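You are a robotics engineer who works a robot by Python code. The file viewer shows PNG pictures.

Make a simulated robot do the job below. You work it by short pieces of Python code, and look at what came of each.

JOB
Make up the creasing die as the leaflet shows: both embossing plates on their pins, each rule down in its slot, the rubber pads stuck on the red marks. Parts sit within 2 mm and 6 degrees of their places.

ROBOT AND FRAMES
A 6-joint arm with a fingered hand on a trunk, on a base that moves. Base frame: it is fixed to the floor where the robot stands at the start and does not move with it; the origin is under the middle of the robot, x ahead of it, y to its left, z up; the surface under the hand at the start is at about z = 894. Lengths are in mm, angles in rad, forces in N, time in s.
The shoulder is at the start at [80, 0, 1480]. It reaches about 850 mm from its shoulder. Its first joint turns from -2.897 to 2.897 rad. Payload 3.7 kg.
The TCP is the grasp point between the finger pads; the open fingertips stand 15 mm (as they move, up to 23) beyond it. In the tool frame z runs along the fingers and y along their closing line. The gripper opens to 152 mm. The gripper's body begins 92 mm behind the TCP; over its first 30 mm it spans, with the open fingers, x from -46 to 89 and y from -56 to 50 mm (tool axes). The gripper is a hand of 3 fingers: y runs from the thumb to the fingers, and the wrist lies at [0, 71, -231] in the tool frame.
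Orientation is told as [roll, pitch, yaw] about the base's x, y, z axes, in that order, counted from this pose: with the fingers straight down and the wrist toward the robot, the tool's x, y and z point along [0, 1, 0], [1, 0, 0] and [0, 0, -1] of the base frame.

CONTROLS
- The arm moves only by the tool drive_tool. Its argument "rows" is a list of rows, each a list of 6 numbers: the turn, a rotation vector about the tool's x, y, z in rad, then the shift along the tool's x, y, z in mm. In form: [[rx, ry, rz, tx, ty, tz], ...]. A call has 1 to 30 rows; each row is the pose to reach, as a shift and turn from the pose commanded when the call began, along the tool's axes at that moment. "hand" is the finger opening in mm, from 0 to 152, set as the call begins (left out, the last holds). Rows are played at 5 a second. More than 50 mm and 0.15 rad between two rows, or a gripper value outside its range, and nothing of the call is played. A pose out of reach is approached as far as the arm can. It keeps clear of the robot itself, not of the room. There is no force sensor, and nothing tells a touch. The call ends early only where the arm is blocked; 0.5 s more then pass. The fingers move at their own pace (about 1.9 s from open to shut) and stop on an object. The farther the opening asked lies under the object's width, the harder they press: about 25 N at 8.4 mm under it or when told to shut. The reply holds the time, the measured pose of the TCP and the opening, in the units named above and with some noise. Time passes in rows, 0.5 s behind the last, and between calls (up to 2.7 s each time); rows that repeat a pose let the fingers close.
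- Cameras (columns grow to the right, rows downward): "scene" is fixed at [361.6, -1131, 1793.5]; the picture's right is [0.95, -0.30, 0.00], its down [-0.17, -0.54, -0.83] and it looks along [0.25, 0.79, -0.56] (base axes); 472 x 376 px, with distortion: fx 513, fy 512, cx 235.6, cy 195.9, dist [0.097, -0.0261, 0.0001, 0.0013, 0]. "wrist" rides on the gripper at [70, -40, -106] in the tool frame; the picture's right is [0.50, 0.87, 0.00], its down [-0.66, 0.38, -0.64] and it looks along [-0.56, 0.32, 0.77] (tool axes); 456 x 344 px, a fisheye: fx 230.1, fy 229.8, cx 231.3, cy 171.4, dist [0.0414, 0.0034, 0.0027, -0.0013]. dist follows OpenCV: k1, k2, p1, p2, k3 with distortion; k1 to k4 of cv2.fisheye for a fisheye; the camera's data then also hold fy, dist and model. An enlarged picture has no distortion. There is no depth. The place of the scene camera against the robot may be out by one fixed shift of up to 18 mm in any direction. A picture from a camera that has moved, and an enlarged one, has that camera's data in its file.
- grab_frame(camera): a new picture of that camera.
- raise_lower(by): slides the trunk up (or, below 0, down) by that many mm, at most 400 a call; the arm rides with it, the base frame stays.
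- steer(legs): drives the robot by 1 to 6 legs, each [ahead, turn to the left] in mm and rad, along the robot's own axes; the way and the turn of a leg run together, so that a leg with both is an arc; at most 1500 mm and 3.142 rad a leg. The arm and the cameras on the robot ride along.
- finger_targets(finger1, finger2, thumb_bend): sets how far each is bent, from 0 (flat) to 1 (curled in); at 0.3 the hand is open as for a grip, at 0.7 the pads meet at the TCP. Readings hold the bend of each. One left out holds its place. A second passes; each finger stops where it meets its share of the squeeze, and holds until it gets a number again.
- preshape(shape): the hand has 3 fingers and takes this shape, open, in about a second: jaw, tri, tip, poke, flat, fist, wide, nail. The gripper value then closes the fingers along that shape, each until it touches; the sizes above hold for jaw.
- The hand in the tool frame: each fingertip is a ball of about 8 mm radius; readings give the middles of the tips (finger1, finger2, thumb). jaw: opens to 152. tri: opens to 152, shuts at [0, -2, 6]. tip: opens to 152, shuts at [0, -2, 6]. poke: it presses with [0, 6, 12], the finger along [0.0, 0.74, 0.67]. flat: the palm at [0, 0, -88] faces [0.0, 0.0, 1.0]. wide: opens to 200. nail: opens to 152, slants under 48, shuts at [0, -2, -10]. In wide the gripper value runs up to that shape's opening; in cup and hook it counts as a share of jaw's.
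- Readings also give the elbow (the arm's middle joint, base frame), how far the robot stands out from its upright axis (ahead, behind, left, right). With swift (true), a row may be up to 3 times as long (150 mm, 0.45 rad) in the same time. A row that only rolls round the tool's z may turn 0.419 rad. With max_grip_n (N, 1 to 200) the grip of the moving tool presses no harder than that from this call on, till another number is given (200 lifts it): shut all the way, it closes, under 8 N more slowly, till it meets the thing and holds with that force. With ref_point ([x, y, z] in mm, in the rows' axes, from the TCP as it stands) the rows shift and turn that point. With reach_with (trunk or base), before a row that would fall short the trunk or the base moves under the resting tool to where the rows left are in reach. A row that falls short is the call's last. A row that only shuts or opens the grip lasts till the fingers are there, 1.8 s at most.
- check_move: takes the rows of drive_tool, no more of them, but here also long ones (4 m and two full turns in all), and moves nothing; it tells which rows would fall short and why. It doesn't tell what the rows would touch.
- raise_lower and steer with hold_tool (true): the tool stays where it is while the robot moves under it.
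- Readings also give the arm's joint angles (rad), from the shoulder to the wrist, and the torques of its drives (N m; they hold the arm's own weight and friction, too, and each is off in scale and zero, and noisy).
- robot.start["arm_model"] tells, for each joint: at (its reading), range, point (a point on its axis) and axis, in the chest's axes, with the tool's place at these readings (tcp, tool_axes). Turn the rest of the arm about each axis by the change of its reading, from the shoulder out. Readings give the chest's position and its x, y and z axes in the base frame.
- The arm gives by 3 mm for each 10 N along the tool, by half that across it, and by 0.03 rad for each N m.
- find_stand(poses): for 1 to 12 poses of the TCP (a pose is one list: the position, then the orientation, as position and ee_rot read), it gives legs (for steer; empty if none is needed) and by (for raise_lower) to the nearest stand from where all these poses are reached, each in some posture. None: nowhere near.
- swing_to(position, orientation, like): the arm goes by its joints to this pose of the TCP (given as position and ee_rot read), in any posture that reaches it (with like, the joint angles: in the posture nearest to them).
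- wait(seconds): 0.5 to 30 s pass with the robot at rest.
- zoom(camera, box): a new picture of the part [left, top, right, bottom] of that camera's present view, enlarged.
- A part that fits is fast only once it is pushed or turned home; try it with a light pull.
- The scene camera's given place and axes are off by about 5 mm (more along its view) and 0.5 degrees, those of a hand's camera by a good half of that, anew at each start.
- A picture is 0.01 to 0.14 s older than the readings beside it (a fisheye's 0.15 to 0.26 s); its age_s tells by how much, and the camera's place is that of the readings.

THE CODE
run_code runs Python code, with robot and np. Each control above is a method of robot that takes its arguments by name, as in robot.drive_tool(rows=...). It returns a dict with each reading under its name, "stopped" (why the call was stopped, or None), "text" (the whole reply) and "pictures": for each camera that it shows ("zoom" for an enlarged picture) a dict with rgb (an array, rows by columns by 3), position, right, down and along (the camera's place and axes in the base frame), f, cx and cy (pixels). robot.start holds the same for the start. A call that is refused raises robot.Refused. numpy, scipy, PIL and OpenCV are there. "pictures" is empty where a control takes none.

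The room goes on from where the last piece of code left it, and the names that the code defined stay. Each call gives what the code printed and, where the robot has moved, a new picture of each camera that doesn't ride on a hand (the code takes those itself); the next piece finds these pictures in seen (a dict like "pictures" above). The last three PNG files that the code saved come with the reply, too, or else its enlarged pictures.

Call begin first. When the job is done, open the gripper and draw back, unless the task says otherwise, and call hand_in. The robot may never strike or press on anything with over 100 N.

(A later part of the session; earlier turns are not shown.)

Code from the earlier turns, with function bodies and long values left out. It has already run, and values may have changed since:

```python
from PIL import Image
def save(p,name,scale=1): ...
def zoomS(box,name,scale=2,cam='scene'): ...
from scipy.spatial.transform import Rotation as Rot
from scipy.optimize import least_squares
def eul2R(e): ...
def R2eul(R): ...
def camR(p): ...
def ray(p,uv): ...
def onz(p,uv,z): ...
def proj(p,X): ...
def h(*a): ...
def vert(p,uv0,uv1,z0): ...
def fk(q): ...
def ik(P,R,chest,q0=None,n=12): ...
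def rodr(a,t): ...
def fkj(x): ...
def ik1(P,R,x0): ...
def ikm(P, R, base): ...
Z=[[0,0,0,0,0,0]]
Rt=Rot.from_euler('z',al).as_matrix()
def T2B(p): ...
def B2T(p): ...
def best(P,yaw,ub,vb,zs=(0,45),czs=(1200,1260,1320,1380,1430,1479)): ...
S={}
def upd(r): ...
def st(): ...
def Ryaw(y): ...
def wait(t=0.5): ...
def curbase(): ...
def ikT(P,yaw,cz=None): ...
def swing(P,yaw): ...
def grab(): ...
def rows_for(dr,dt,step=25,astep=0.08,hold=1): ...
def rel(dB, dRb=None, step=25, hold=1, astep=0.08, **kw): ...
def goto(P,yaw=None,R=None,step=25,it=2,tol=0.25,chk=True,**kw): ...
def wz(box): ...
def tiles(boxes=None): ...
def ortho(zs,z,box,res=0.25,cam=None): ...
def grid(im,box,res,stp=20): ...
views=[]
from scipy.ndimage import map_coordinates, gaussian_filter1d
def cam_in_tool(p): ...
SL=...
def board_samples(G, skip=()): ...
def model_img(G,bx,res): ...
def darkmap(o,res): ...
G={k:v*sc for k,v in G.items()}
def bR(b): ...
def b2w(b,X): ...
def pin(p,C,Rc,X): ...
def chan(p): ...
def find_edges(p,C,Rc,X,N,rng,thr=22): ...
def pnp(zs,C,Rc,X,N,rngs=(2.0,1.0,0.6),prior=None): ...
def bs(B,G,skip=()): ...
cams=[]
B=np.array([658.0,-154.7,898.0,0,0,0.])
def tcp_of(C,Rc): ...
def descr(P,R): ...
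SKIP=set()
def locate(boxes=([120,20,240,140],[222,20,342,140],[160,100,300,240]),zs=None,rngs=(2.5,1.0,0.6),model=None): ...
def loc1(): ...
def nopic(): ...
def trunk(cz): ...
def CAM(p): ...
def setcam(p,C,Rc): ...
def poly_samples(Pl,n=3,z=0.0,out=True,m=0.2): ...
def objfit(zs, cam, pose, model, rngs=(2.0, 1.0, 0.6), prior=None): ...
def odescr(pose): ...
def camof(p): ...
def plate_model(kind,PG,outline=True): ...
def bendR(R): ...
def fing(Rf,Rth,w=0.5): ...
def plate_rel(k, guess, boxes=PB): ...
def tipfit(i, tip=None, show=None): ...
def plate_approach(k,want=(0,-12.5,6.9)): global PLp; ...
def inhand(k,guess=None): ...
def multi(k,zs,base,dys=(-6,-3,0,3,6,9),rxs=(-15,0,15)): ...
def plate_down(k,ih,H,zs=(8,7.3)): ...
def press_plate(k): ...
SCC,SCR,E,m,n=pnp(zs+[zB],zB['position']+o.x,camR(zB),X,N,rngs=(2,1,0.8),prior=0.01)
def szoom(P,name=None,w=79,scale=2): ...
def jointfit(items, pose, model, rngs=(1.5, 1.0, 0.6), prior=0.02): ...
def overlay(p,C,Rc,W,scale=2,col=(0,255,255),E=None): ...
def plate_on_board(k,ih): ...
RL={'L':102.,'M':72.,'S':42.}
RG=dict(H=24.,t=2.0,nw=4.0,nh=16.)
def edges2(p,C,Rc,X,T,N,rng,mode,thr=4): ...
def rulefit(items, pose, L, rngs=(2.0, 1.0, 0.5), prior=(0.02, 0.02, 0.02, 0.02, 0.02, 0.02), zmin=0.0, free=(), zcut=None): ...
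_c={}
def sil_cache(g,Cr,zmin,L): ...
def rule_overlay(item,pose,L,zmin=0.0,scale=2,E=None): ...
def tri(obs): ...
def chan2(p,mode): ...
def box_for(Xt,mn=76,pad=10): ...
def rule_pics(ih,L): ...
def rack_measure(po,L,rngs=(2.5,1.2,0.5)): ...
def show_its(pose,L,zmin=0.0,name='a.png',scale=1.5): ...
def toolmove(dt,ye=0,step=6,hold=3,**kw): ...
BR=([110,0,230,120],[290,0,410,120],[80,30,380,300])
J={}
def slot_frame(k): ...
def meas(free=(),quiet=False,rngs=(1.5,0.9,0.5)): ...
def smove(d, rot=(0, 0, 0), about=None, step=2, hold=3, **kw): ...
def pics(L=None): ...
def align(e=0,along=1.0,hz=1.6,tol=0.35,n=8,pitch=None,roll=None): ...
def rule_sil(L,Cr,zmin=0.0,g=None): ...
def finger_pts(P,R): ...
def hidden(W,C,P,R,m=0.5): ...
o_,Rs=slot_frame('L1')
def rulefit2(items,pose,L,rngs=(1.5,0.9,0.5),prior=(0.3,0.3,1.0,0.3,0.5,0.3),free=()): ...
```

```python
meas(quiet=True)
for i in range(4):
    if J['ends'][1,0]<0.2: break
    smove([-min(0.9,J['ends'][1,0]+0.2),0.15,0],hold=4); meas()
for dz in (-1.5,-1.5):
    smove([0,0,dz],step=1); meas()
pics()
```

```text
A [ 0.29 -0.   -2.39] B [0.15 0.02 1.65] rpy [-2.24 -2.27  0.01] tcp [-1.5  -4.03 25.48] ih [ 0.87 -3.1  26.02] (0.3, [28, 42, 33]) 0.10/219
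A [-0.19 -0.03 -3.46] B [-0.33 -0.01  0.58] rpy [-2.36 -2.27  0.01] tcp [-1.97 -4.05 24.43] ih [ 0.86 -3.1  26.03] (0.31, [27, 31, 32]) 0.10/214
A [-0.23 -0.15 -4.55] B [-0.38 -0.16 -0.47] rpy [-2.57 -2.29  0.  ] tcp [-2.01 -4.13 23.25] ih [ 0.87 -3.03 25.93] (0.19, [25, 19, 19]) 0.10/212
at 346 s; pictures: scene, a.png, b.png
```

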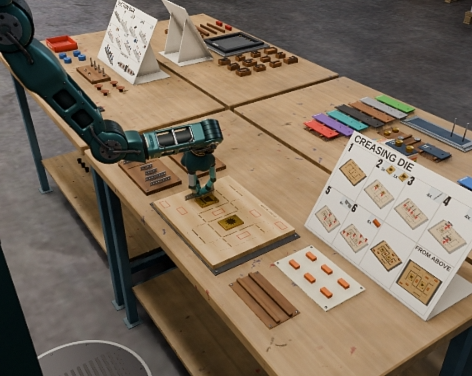

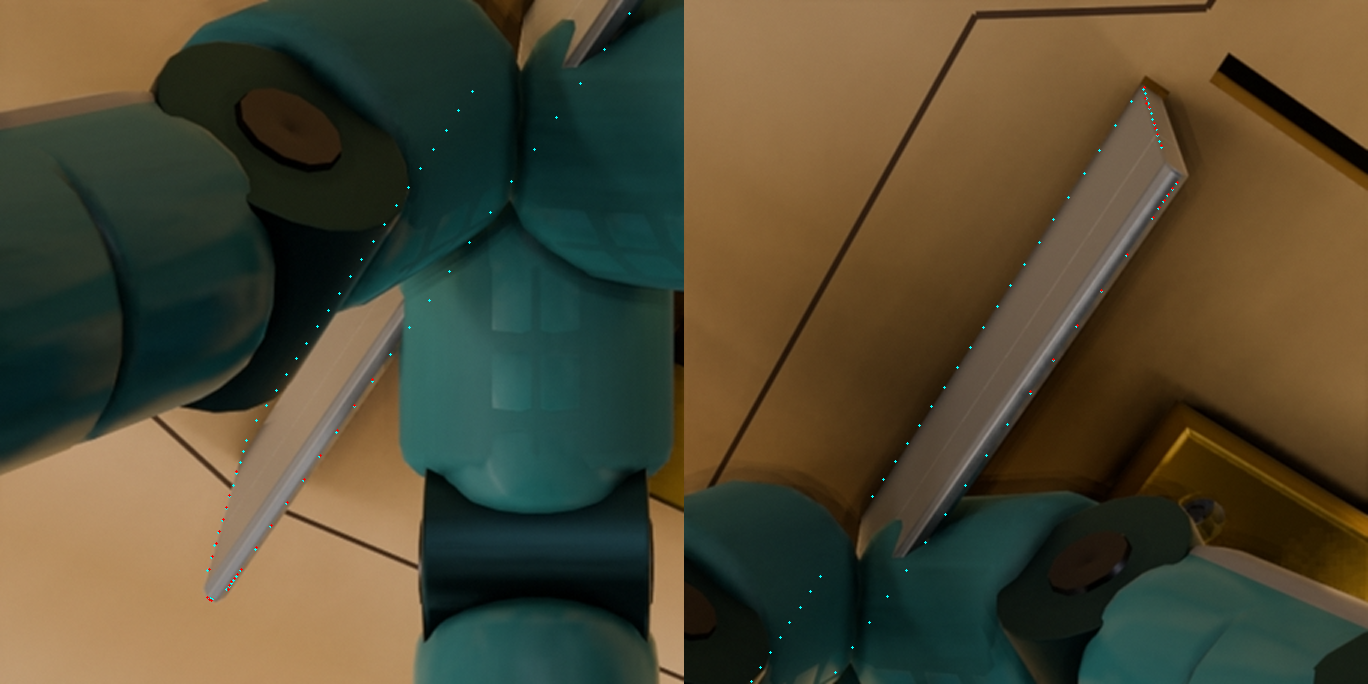

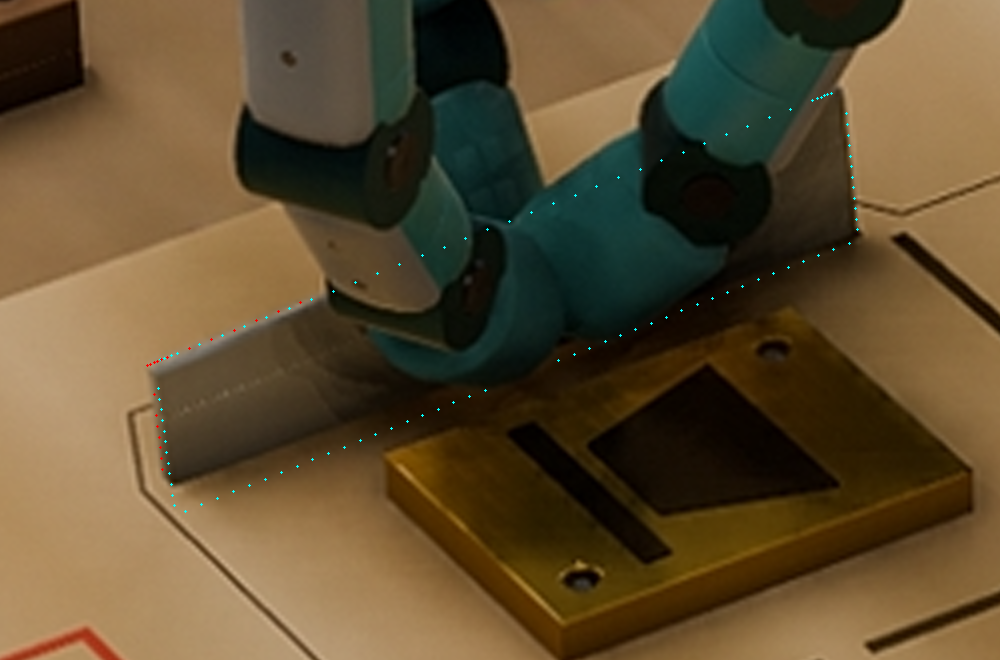

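```python
smove([0,0,-1.5],[1.0,1.2,0],about=[0,0,0],step=1); meas()
smove([0,0,-1.5],[0.5,1.0,0],about=[0,0,0],step=1); meas(); print(S['r']['joint torques'])
pics()
```

```text
A [-0.42 -0.1  -5.19] B [-0.5  -0.22 -3.37] rpy [-2.05 -1.02 -0.06] tcp [-1.63 -4.37 21.59] ih [ 0.8  -2.96 26.06] (0.23, [26, 21, 20]) 0.10/210
A [ 0.15 -0.02 -5.57] B [ 0.08  0.05 -4.09] rpy [-0.94 -0.83  0.05] tcp [-0.9  -4.85 20.28] ih [ 1.13 -3.34 25.36] (0.18, [25, 18, 26]) 0.11/203
[-0.1, 14.18, 1.42, 7.12, 0.97, -0.15, -0.11]
at 348 s; pictures: scene, a.png, b.png
```

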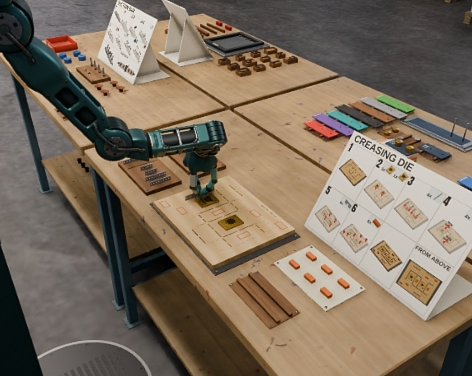

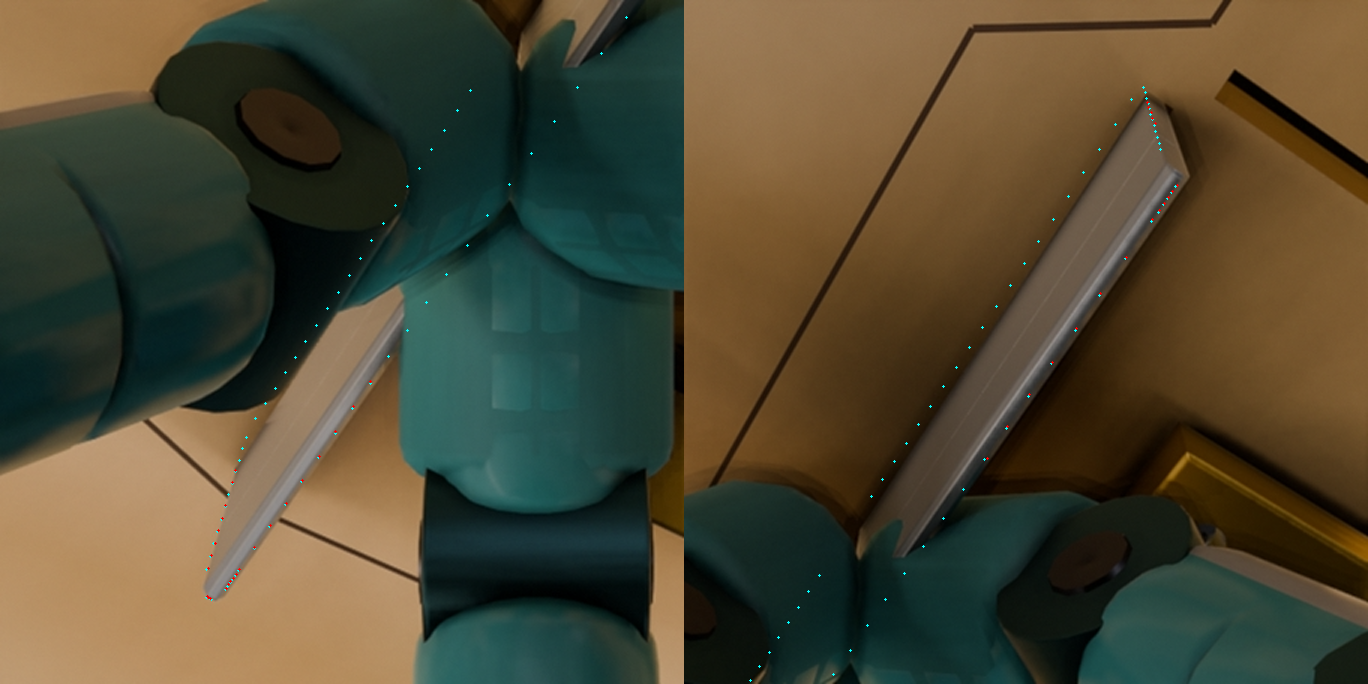

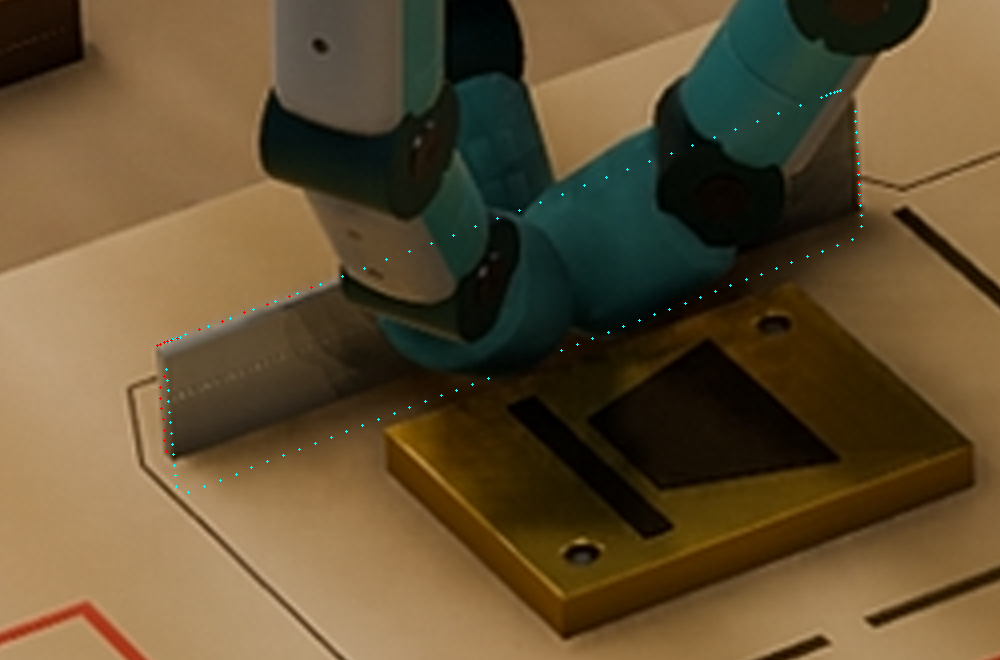

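```python
upd(robot.drive_tool(rows=Z*4,hand=10)); print(S['r']['fingertips'])
rel([0,0,15],step=5)
def seated(k,show=True,guess=None):
    # height of the rule's top over the board at both ends, from the scene camera
    L=RL[SL[k][3]]; o,Rs=slot_frame(k); z=szoom(B2T(o)+[0,0,6]); g=chan2(z,'chroma'); out=[]
    Cr=Rs.T@(SCC-o); s=np.sign(Cr[1])
    for e in (-1,1):
        hs=np.arange(2,24,0.1); xs=e*(L/2-np.linspace(2,8,7))
        pr=np.mean([map_coordinates(g,pin(z,SCC,SCR,np.c_[np.full(len(hs),x),0*hs,hs]@Rs.T+o).T[::-1],order=1) for x in xs],0)
        out.append(round(float(hs[np.argmax(gaussian_filter1d(pr,2,order=1))]),1))
    if show: Image.fromarray(np.asarray(z['rgb'],np.uint8)).crop((110,100,360,280)).resize((1000,720),Image.BICUBIC).save('b.png')
    return out
print(seated('L1'))
d=locate(BR); print(d); save(wz([150,40,330,220]),'a.png',2)
```

```text
[[10.8, 6.6, 6.3], [-10.4, 5.8, 5.9], [0.0, -12.6, 5.8]]
[8.7, 8.8]
[657.45 -54.85 931.16  -0.19   3.42 269.98]
at 350 s; pictures: scene, b.png, a.png
```

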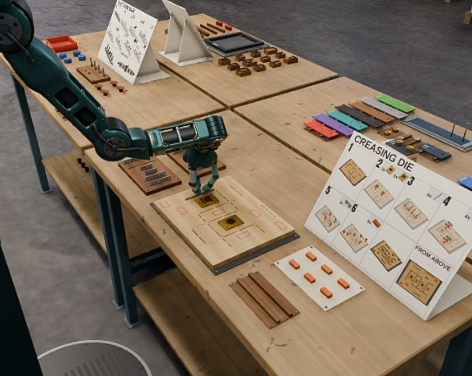

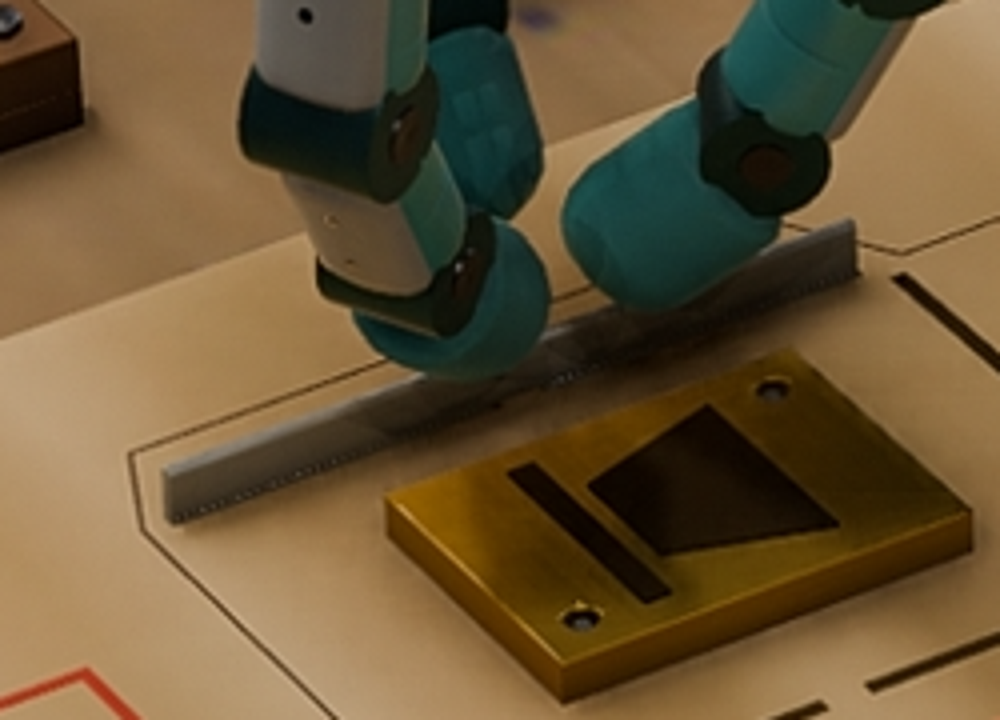

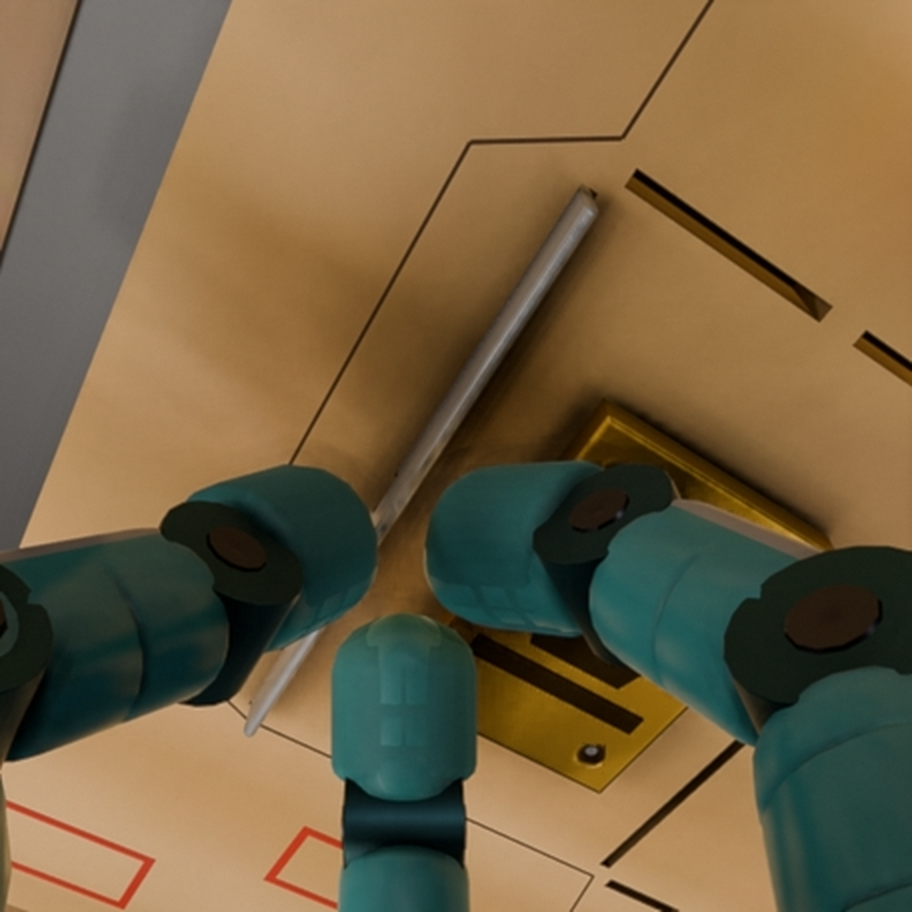

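```python
def press_rule(k,yaw,w=10):
    o,Rs=slot_frame(k); R=Ryaw(yaw); tgt=B2T(o-R[:,1]*8.0)+[0,0,28]
    d=locate(BR); dr=Rot.from_matrix(R@S['vR'].T).as_rotvec(); rel(tgt-d[:3],B2T(dr),step=5,hold=3); d=locate(BR)
    if np.abs((tgt-d[:3])[:2]).max()>1.2: rel((tgt-d[:3])*[1,1,0],hold=3); d=locate(BR)
    cz=d[2]; out=[]; dz=B[2]+24.0-cz
    for dz in (dz,-2.5,-1.5):
        rel([0,0,dz],step=1.5,hold=3); cz+=dz; d=locate(BR); out.append('cmd %.1f is %.2f tq %.1f'%(cz-B[2],d[2]-B[2],S['r']['joint torques'][3]))
    print('press',(d[:3]-tgt)[:2],out); rel([0,0,26],step=8); print('top',seated(k))
press_rule('L1',270); SKIP.add('L1'); nopic(); seated('L1')
```

```text
press [-0.04  0.06] ['cmd 24.0 is 24.82 tq 6.4', 'cmd 21.5 is 24.07 tq 4.9', 'cmd 20.0 is 24.56 tq 3.8']
top [8.8, 8.7]
at 357 s; pictures: scene, a.png, b.png
```

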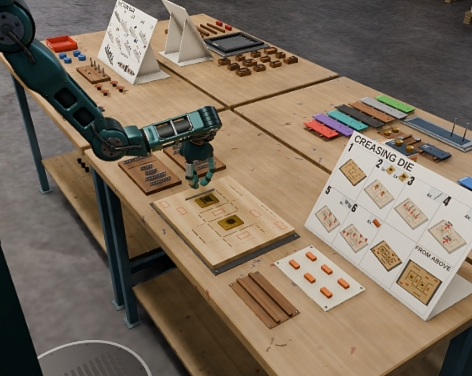

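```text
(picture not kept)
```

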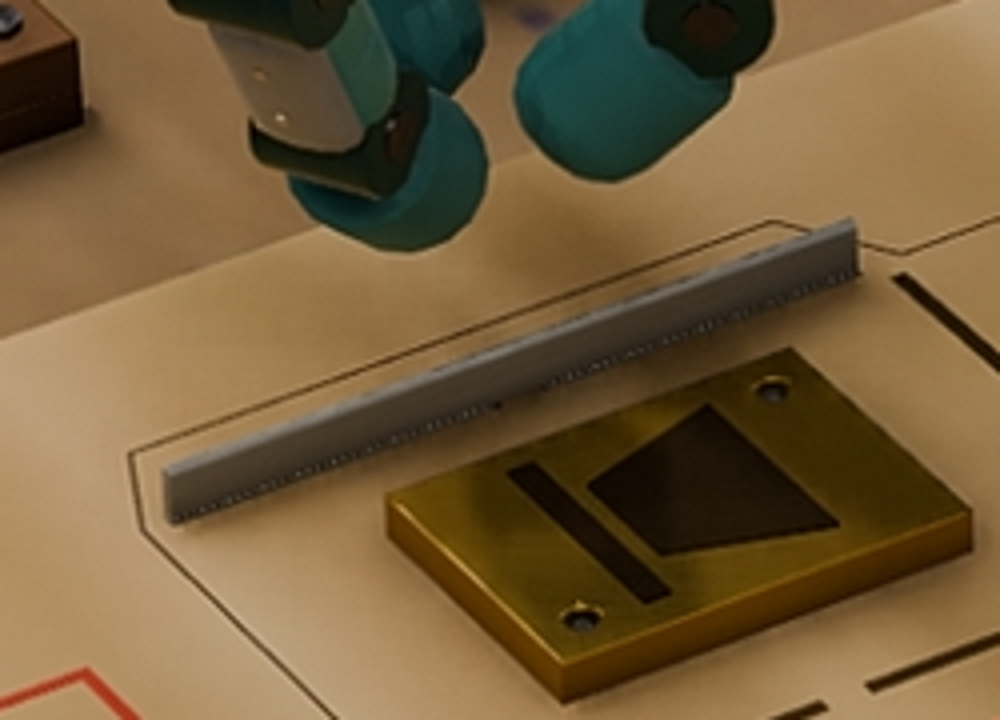

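```python
OUT=np.array([(108,105),(124,97),(124,33),(108,25),(60,25),(88,18.6),(88,-17.4),(55,-25),(55,-105),(88,-113),(88,-149),(55,-155),(-55,-155),(-88,-147.4),(-88,-111.4),(-60,-105),(-108,-105),(-124,-97),(-124,-33),(-108,-25),(-60,-25),(-88,-19),(-88,17.2),(-55,25),(-55,105),(-48,121),(48,121),(58,105)],float)
def out_samples(OUT,wd=0.6,ns=None):
    X=[];N=[];cnt=[]
    for j,(a,b) in enumerate(zip(OUT,np.roll(OUT,-1,0))):
        Ln=np.linalg.norm(b-a); d=(b-a)/Ln; nn=np.array([d[1],-d[0]]); n=max(2,int(Ln/8)) if ns is None else ns[j]; cnt.append(n)
        t0=0.45 if j in (4,20,15) else 0.12; t1=0.6 if j in (3,19) else (0.55 if j in (14,) else 0.88)
        for t in np.linspace(t0,t1,n):
            for s in (-1,1): X.append([*(a+t*(b-a)+s*nn*wd/2),0]); N.append([*(s*nn),0])
    return np.array(X),np.array(N),cnt
NS=out_samples(OUT)[2]; wd=0.7
for rng in (1.5,0.6):
    X,N,_=out_samples(OUT,wd,NS); EE=[(p,C,Rc,find_edges(p,C,Rc,b2w(B,X),N@bR(B).T,rng,thr=5)) for v,(C,Rc,_) in zip(views,cams) for p in v]
    def f(x):
        W=b2w(B,out_samples(OUT+x[:-1].reshape(-1,2),wd+x[-1],NS)[0])
        return np.concatenate([((pin(p,C,Rc,W[e[:,0].astype(int)])-e[:,1:3])*e[:,3:5]).sum(1) for p,C,Rc,e in EE if len(e)]+[x*0.3])
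    o=least_squares(f,np.zeros(OUT.size+1),loss='cauchy',f_scale=0.5,max_nfev=12); OUT=OUT+o.x[:-1].reshape(-1,2); wd+=o.x[-1]; print(np.median(np.abs(o.fun)),len(o.fun),wd)
print(OUT.T)
OX,ON,_=out_samples(OUT,wd,NS)
def bs(B,G,skip=()):
    X,N,k=board_samples(G,skip); X=np.vstack([X,OX]); N=np.vstack([N,ON]); return b2w(B,X),N@bR(B).T
print(locate(BR),S['fit'])
Image.fromarray(overlay(S['zs'][2],S['C'],S['Rc'],bs(B,G,SKIP)[0])).save('a.png')
```

```text
0.1333939433216198 1751 0.6527660857220341
0.13335196385675574 1759 0.6518448221412841
[[ 108.05  124.03  124.01  108.01   60.01   88.01   88.01   55.     54.99   88.01   88.     55.    -54.96  -87.97  -88.    -59.99 -108.1  -123.97 -124.01
  -107.98  -59.95  -88.    -88.01  -55.01  -55.01  -48.01   48.03   58.03]
 [ 105.     97.     32.99   24.99   25.     18.99  -17.    -25.   -104.99 -113.01 -148.99 -154.99 -155.   -148.99 -110.99 -105.01 -104.99  -97.01  -33.01
   -25.01  -25.01  -19.01   16.99   25.    105.02  121.04  121.04  105.03]]
[657.54 -40.61 942.06   0.17   0.16 269.95] (np.float64(0.163), 396)
at 357 s; pictures: a.png
```

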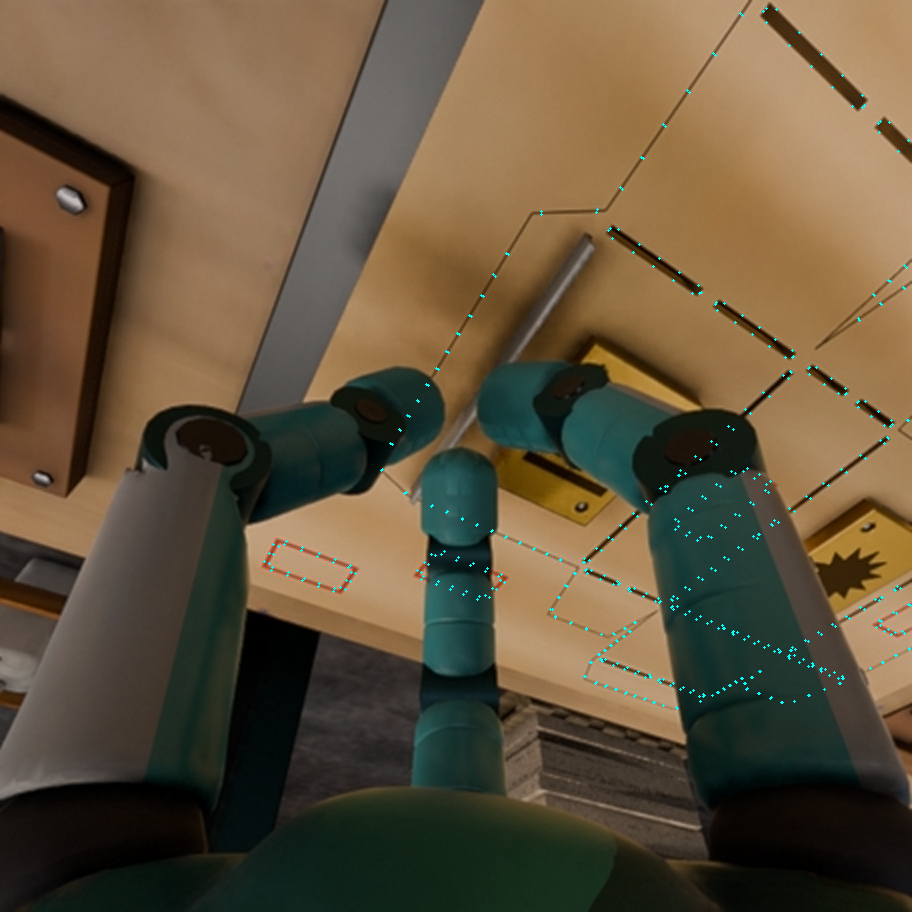

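```python
WANT=np.array([0,-1.9,3.5])
def hover_rack(u,v,L,cz=None):
    if B2T(S['P'])[2]<944: rel([0,0,946-B2T(S['P'])[2]],step=12)
    upd(robot.drive_tool(rows=Z,hand=17))
    if cz is not None and cz<S['r']['chest position'][2]-10:
        goto([(u+B2T(S['P'])[0])/2-20,v-40,946],270,it=1); trunk(cz)
    goto([u,v-1.9,944],270,it=1)
    if cz is not None: trunk(cz)
    wait(0.5); st()
    po=(T2B([u,v,908.3-RG['H']]),Rt)
    po,rt,ye,ih=rack_measure(po,L); po,rt,ye,ih=rack_measure(po,L,rngs=(1.2,0.5)); return po,rt,ye
def pick(u,v,L,cz=None):
    po,rt,ye=hover_rack(u,v,L,cz)
    assert np.abs(odescr(po)[:3]-[u,v,908.3-RG['H']]).max()<3.5
    toolmove(rt-WANT-[0,0,14],ye if abs(ye)>0.33 else 0); po,rt,ye,ih=rack_measure(po,L)
    assert np.abs(rt-WANT-[0,0,14]).max()<2.5
    toolmove(rt-WANT,0); po,rt,ye,ih=rack_measure(po,L)
    for i in range(3):
        e=rt-WANT
        if abs(e[0])<1.3 and abs(e[1])<0.6 and abs(e[2])<0.8: break
        assert np.abs(e).max()<3
        toolmove(0.8*e*(np.abs(e)>[0.8,0.4,0.5]),0); po,rt,ye,ih=rack_measure(po,L)
    r=upd(robot.drive_tool(rows=Z*7,hand=0,max_grip_n=14)); print(r['fingertips'],r['grip_width'])
    rel([0,0,4],step=2,hold=1); rel([0,0,14],step=4,hold=2)
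    J['ih']=ih; J['ih0']=ih
    zs=rule_pics(ih,L); cam=camof(zs[0]); P,R=tcp_of(*cam); S['its']=[(z,*cam,1,'ratio') for z in zs]; S['vP'],S['vR']=P,R
    p2,ft=rulefit2(S['its'],(P+R@ih[0],R@ih[1]),L,rngs=(2.0,1.2,0.6),prior=(0.5,0.3,3,0.1,2,0.3)); J['ih']=(R.T@(p2[0]-P),R.T@p2[1])
    print('held',odescr(p2),ft,J['ih'][0]); show_its(p2,L); szoom([u,v,912],'b.png')
pick(596.3,260.2,102.)
```

```text
T [595.46 255.4  945.1 ] rp [0.001, -0.001] yawT 270.05 q [-0.55  0.36  1.37  0.59 -1.36  2.1 ] cz 1476.7 w 14.8 t 361.5
rule [597.09 260.37 887.93   0.     0.33  -0.12] (0.099, [33, 32]) top in tool [ 1.15 -4.83 34.8 ] yaw err -0.06 tilt [ 0.   -0.01]
rule [597.   260.31 887.61   0.     0.43  -0.24] (0.128, [33, 33]) top in tool [ 1.09 -4.77 35.13] yaw err -0.18 tilt [ 0.   -0.01]
rule [596.12 259.8  887.62   0.     0.29  -0.2 ] (0.163, [39, 31]) top in tool [-0.14 -1.19 17.33] yaw err -0.21 tilt [ 0.01 -0.06]
rule [599.47 263.28 890.72  -0.04  -2.86   1.01] (0.312, [33, 26]) top in tool [ 1.47 -3.96 -0.84] yaw err 0.96 tilt [ 0.07 -0.  ]
Traceback (most recent call last):
  File "code64", line 30, in <module>
    pick(596.3,260.2,102.)
    ~~~~^^^^^^^^^^^^^^^^^^
  File "code64", line 22, in pick
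    assert np.abs(e).max()<3
           ^^^^^^^^^^^^^^^^^
AssertionError
at 364 s; pictures: scene, 987_zoom.png, 989_zoom.png, 990_zoom.png
```

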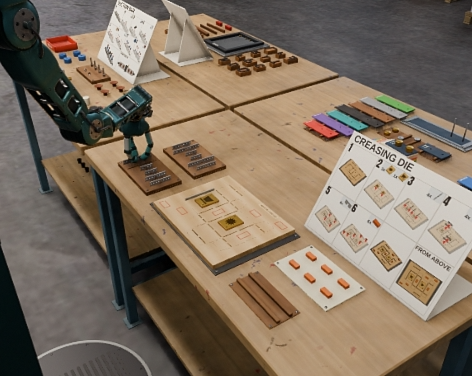

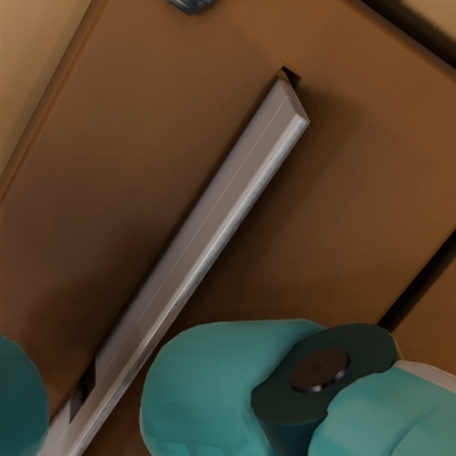

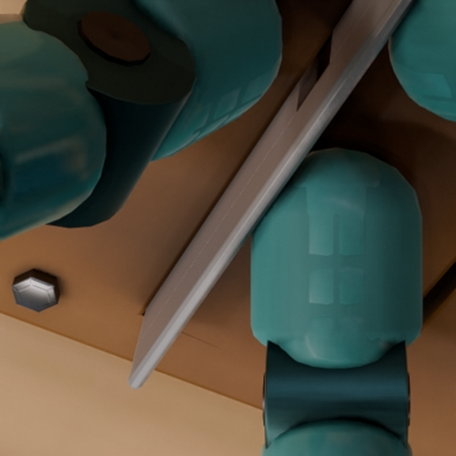

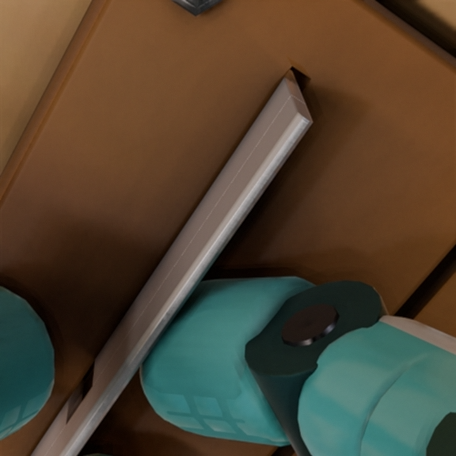

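```python
_sil=rule_sil
def rule_sil(L,Cr,zmin=0.0,g=None):
    X,T,N,K=_sil(L,Cr,zmin,g)
    if zmin>0 or J.get('outer'):
        for e in (-1,1):
            if e*Cr[0]>L/2: X[(K==2)&(e*X[:,0]>0),1]*=-1
    return X,T,N,K
_c.clear()
def rack_measure(po,L,rngs=(2.5,1.2,0.5)):
    P,R=S['P'],S['R']; zs=rule_pics((R.T@(po[0]-P),R.T@po[1]),L); cam=camof(zs[0]); P,R=tcp_of(*cam)
    its=[(z,*cam,1,'ratio') for z in zs]; po=(po[0],Rt)
    p2,ft=rulefit(its,po,L,rngs=rngs,zmin=RG['H']-14.5,prior=(0.02,0.02,0.2,30,30,1.0)); S['its']=its
    top=p2[0]+p2[1]@[0,0,RG['H']]; rt=R.T@(top-P); ye=(odescr(p2)[5]+270-descr(P,R)[5]+90)%180-90
    print('rule',odescr(p2),ft,'top in tool',rt,'yaw err %.2f'%ye); return p2,rt,ye,(R.T@(p2[0]-P),R.T@p2[1])
def pick_close(po,L):
    po,rt,ye,ih=rack_measure(po,L)
    for i in range(3):
        e=rt-WANT
        if abs(e[0])<1.3 and abs(e[1])<0.6 and abs(e[2])<0.8: break
        assert np.abs(e).max()<3
        toolmove(0.8*e*(np.abs(e)>[0.8,0.4,0.5]),0); po,rt,ye,ih=rack_measure(po,L)
    r=upd(robot.drive_tool(rows=Z*7,hand=0,max_grip_n=14)); print(r['fingertips'],r['grip_width'])
    rel([0,0,4],step=2,hold=1); rel([0,0,14],step=4,hold=2)
    J['ih']=ih; J['ih0']=ih
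    zs=rule_pics(ih,L); cam=camof(zs[0]); P,R=tcp_of(*cam); S['its']=[(z,*cam,1,'ratio') for z in zs]; S['vP'],S['vR']=P,R
    J['outer']=True; _c.clear()
    p2,ft=rulefit2(S['its'],(P+R@ih[0],R@ih[1]),L,rngs=(2.0,1.2,0.6),prior=(0.5,0.3,3,0.1,2,0.3)); J['ih']=(R.T@(p2[0]-P),R.T@p2[1])
    print('held',odescr(p2),ft,J['ih'][0]); show_its(p2,L); szoom(B2T(P)-[0,0,15],'b.png'); J['outer']=False; _c.clear()
def pick(u,v,L,cz=None):
    po,rt,ye=hover_rack(u,v,L,cz)
    assert np.abs(odescr(po)[:3]-[u,v,908.3-RG['H']]).max()<3.5
    toolmove(rt-WANT-[0,0,14],ye if abs(ye)>0.33 else 0); po,rt,ye,ih=rack_measure(po,L)
    assert np.abs(rt-WANT-[0,0,14]).max()<2.5
    toolmove(rt-WANT,0); pick_close(po,L)
pick_close((T2B([596.3,260.2,886]),Rt),102.)
```

```text
rule [596.22 261.68 886.18  -0.    -0.     0.02] (0.326, [33, 26]) top in tool [-0.67 -2.37  3.67] yaw err -0.03
[[5.7, 3.6, 6.0], [-5.9, 3.1, 5.2], [0.0, -9.7, 5.6]] 1.1
held [595.62 262.2  904.76  -3.83  -0.66   0.28] (0.11, [32, 44]) [-0.7  -3.27 25.01]
at 368 s; pictures: scene, a.png, b.png
```

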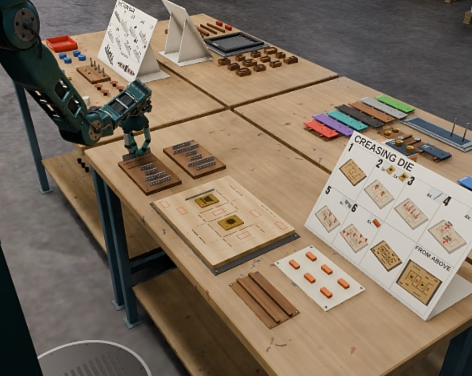

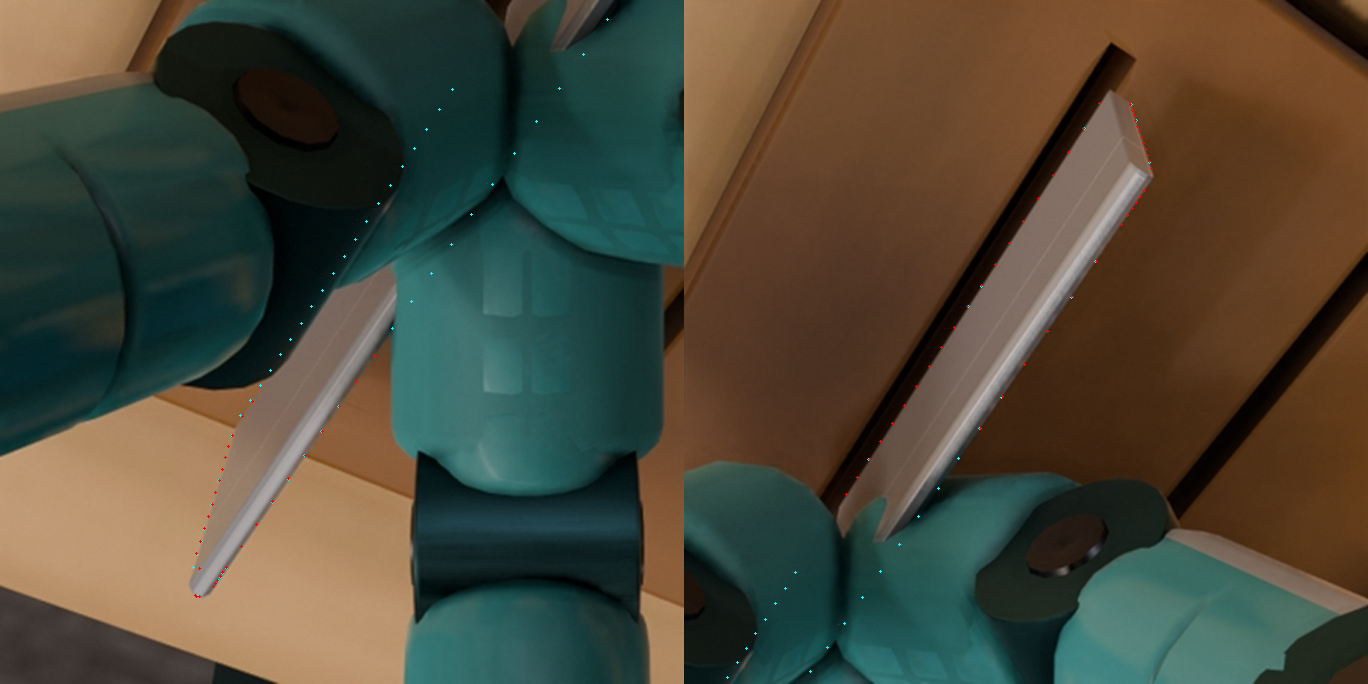

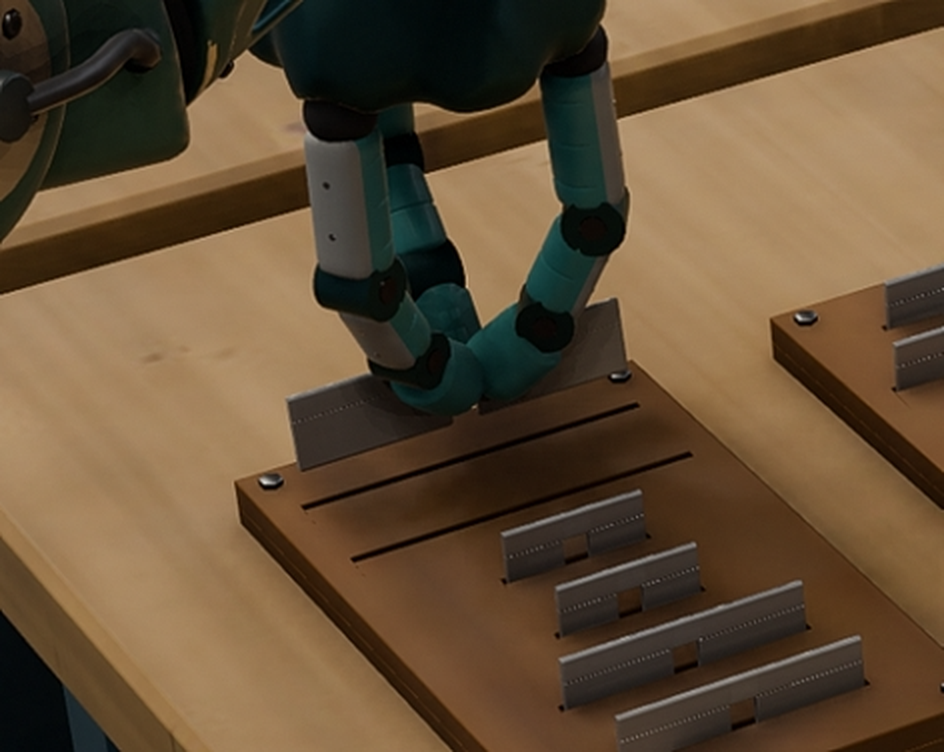

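```python
def carry(k,yaw=270,cz=None,ang=0):
    J.update(slot=k,ang=ang); o,Rs=slot_frame(k); R=Ryaw(yaw); p=B2T(o-R@(J['ih'][0]*[1,1,0]))
    if B2T(S['P'])[2]<946: rel([0,0,948-B2T(S['P'])[2]],step=8)
    return p
def first_meas():
    ih=J['ih']; best=None
    meas(rngs=(2.0,1.5,0.9,0.5)); meas()
def setup_corner(e=0,pitch=-2.7,roll=-1.0,hz=4.5,along=1.0):
    ends,ang=J['ends'],J['a']; sg=1 if e==0 else -1; L=RL[SL[J['slot']][3]]
    smove([sg*along-ends[e,0],-ends[e,1],hz-ends[e,2]],[roll-ang[0],pitch-ang[1],-ang[2]],about=[-sg*L/2,0,0],step=3); meas()
p=carry('L2'); goto([p[0],p[1],948],270,it=1,step=20); goto([p[0],p[1],937],270,it=1); wait(0.5); st()
first_meas(); meas(free=('H',)); print(S['g']); pics()
```

```text
T [ 658.32 -133.05  937.4 ] rp [0.001, 0.003] yawT 269.99 q [ 0.39  0.48  1.13  0.67 -1.85  1.29] cz 1476.7 w 1.1 t 374.8
A [-2.15 -2.77 13.  ] B [-2.14 -2.42 13.11] rpy [-3.95 -0.06  0.2 ] tcp [-1.19 -5.68 38.64] ih [-0.96 -3.01 25.6 ] (0.23, [31, 45, 59]) 0.16/477
A [-2.16 -2.76 13.02] B [-2.14 -2.42 13.13] rpy [-3.96 -0.06  0.19] tcp [-1.19 -5.68 38.64] ih [-0.96 -3.02 25.58] (0.26, [31, 45, 60]) 0.17/475
A [-2.02 -2.88 12.43] B [-2.01 -2.38 13.19] rpy [-4.25 -0.42  0.28] tcp [-1.19 -5.68 38.64] ih [-0.82 -2.98 25.84] (0.2, [31, 45, 59]) 0.16/480
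{'H': np.float64(22.974343618729396), 't': 2.0, 'nw': 4.0, 'nh': 16.0, 'L': 102.0}
at 375 s; pictures: scene, a.png, b.png
```

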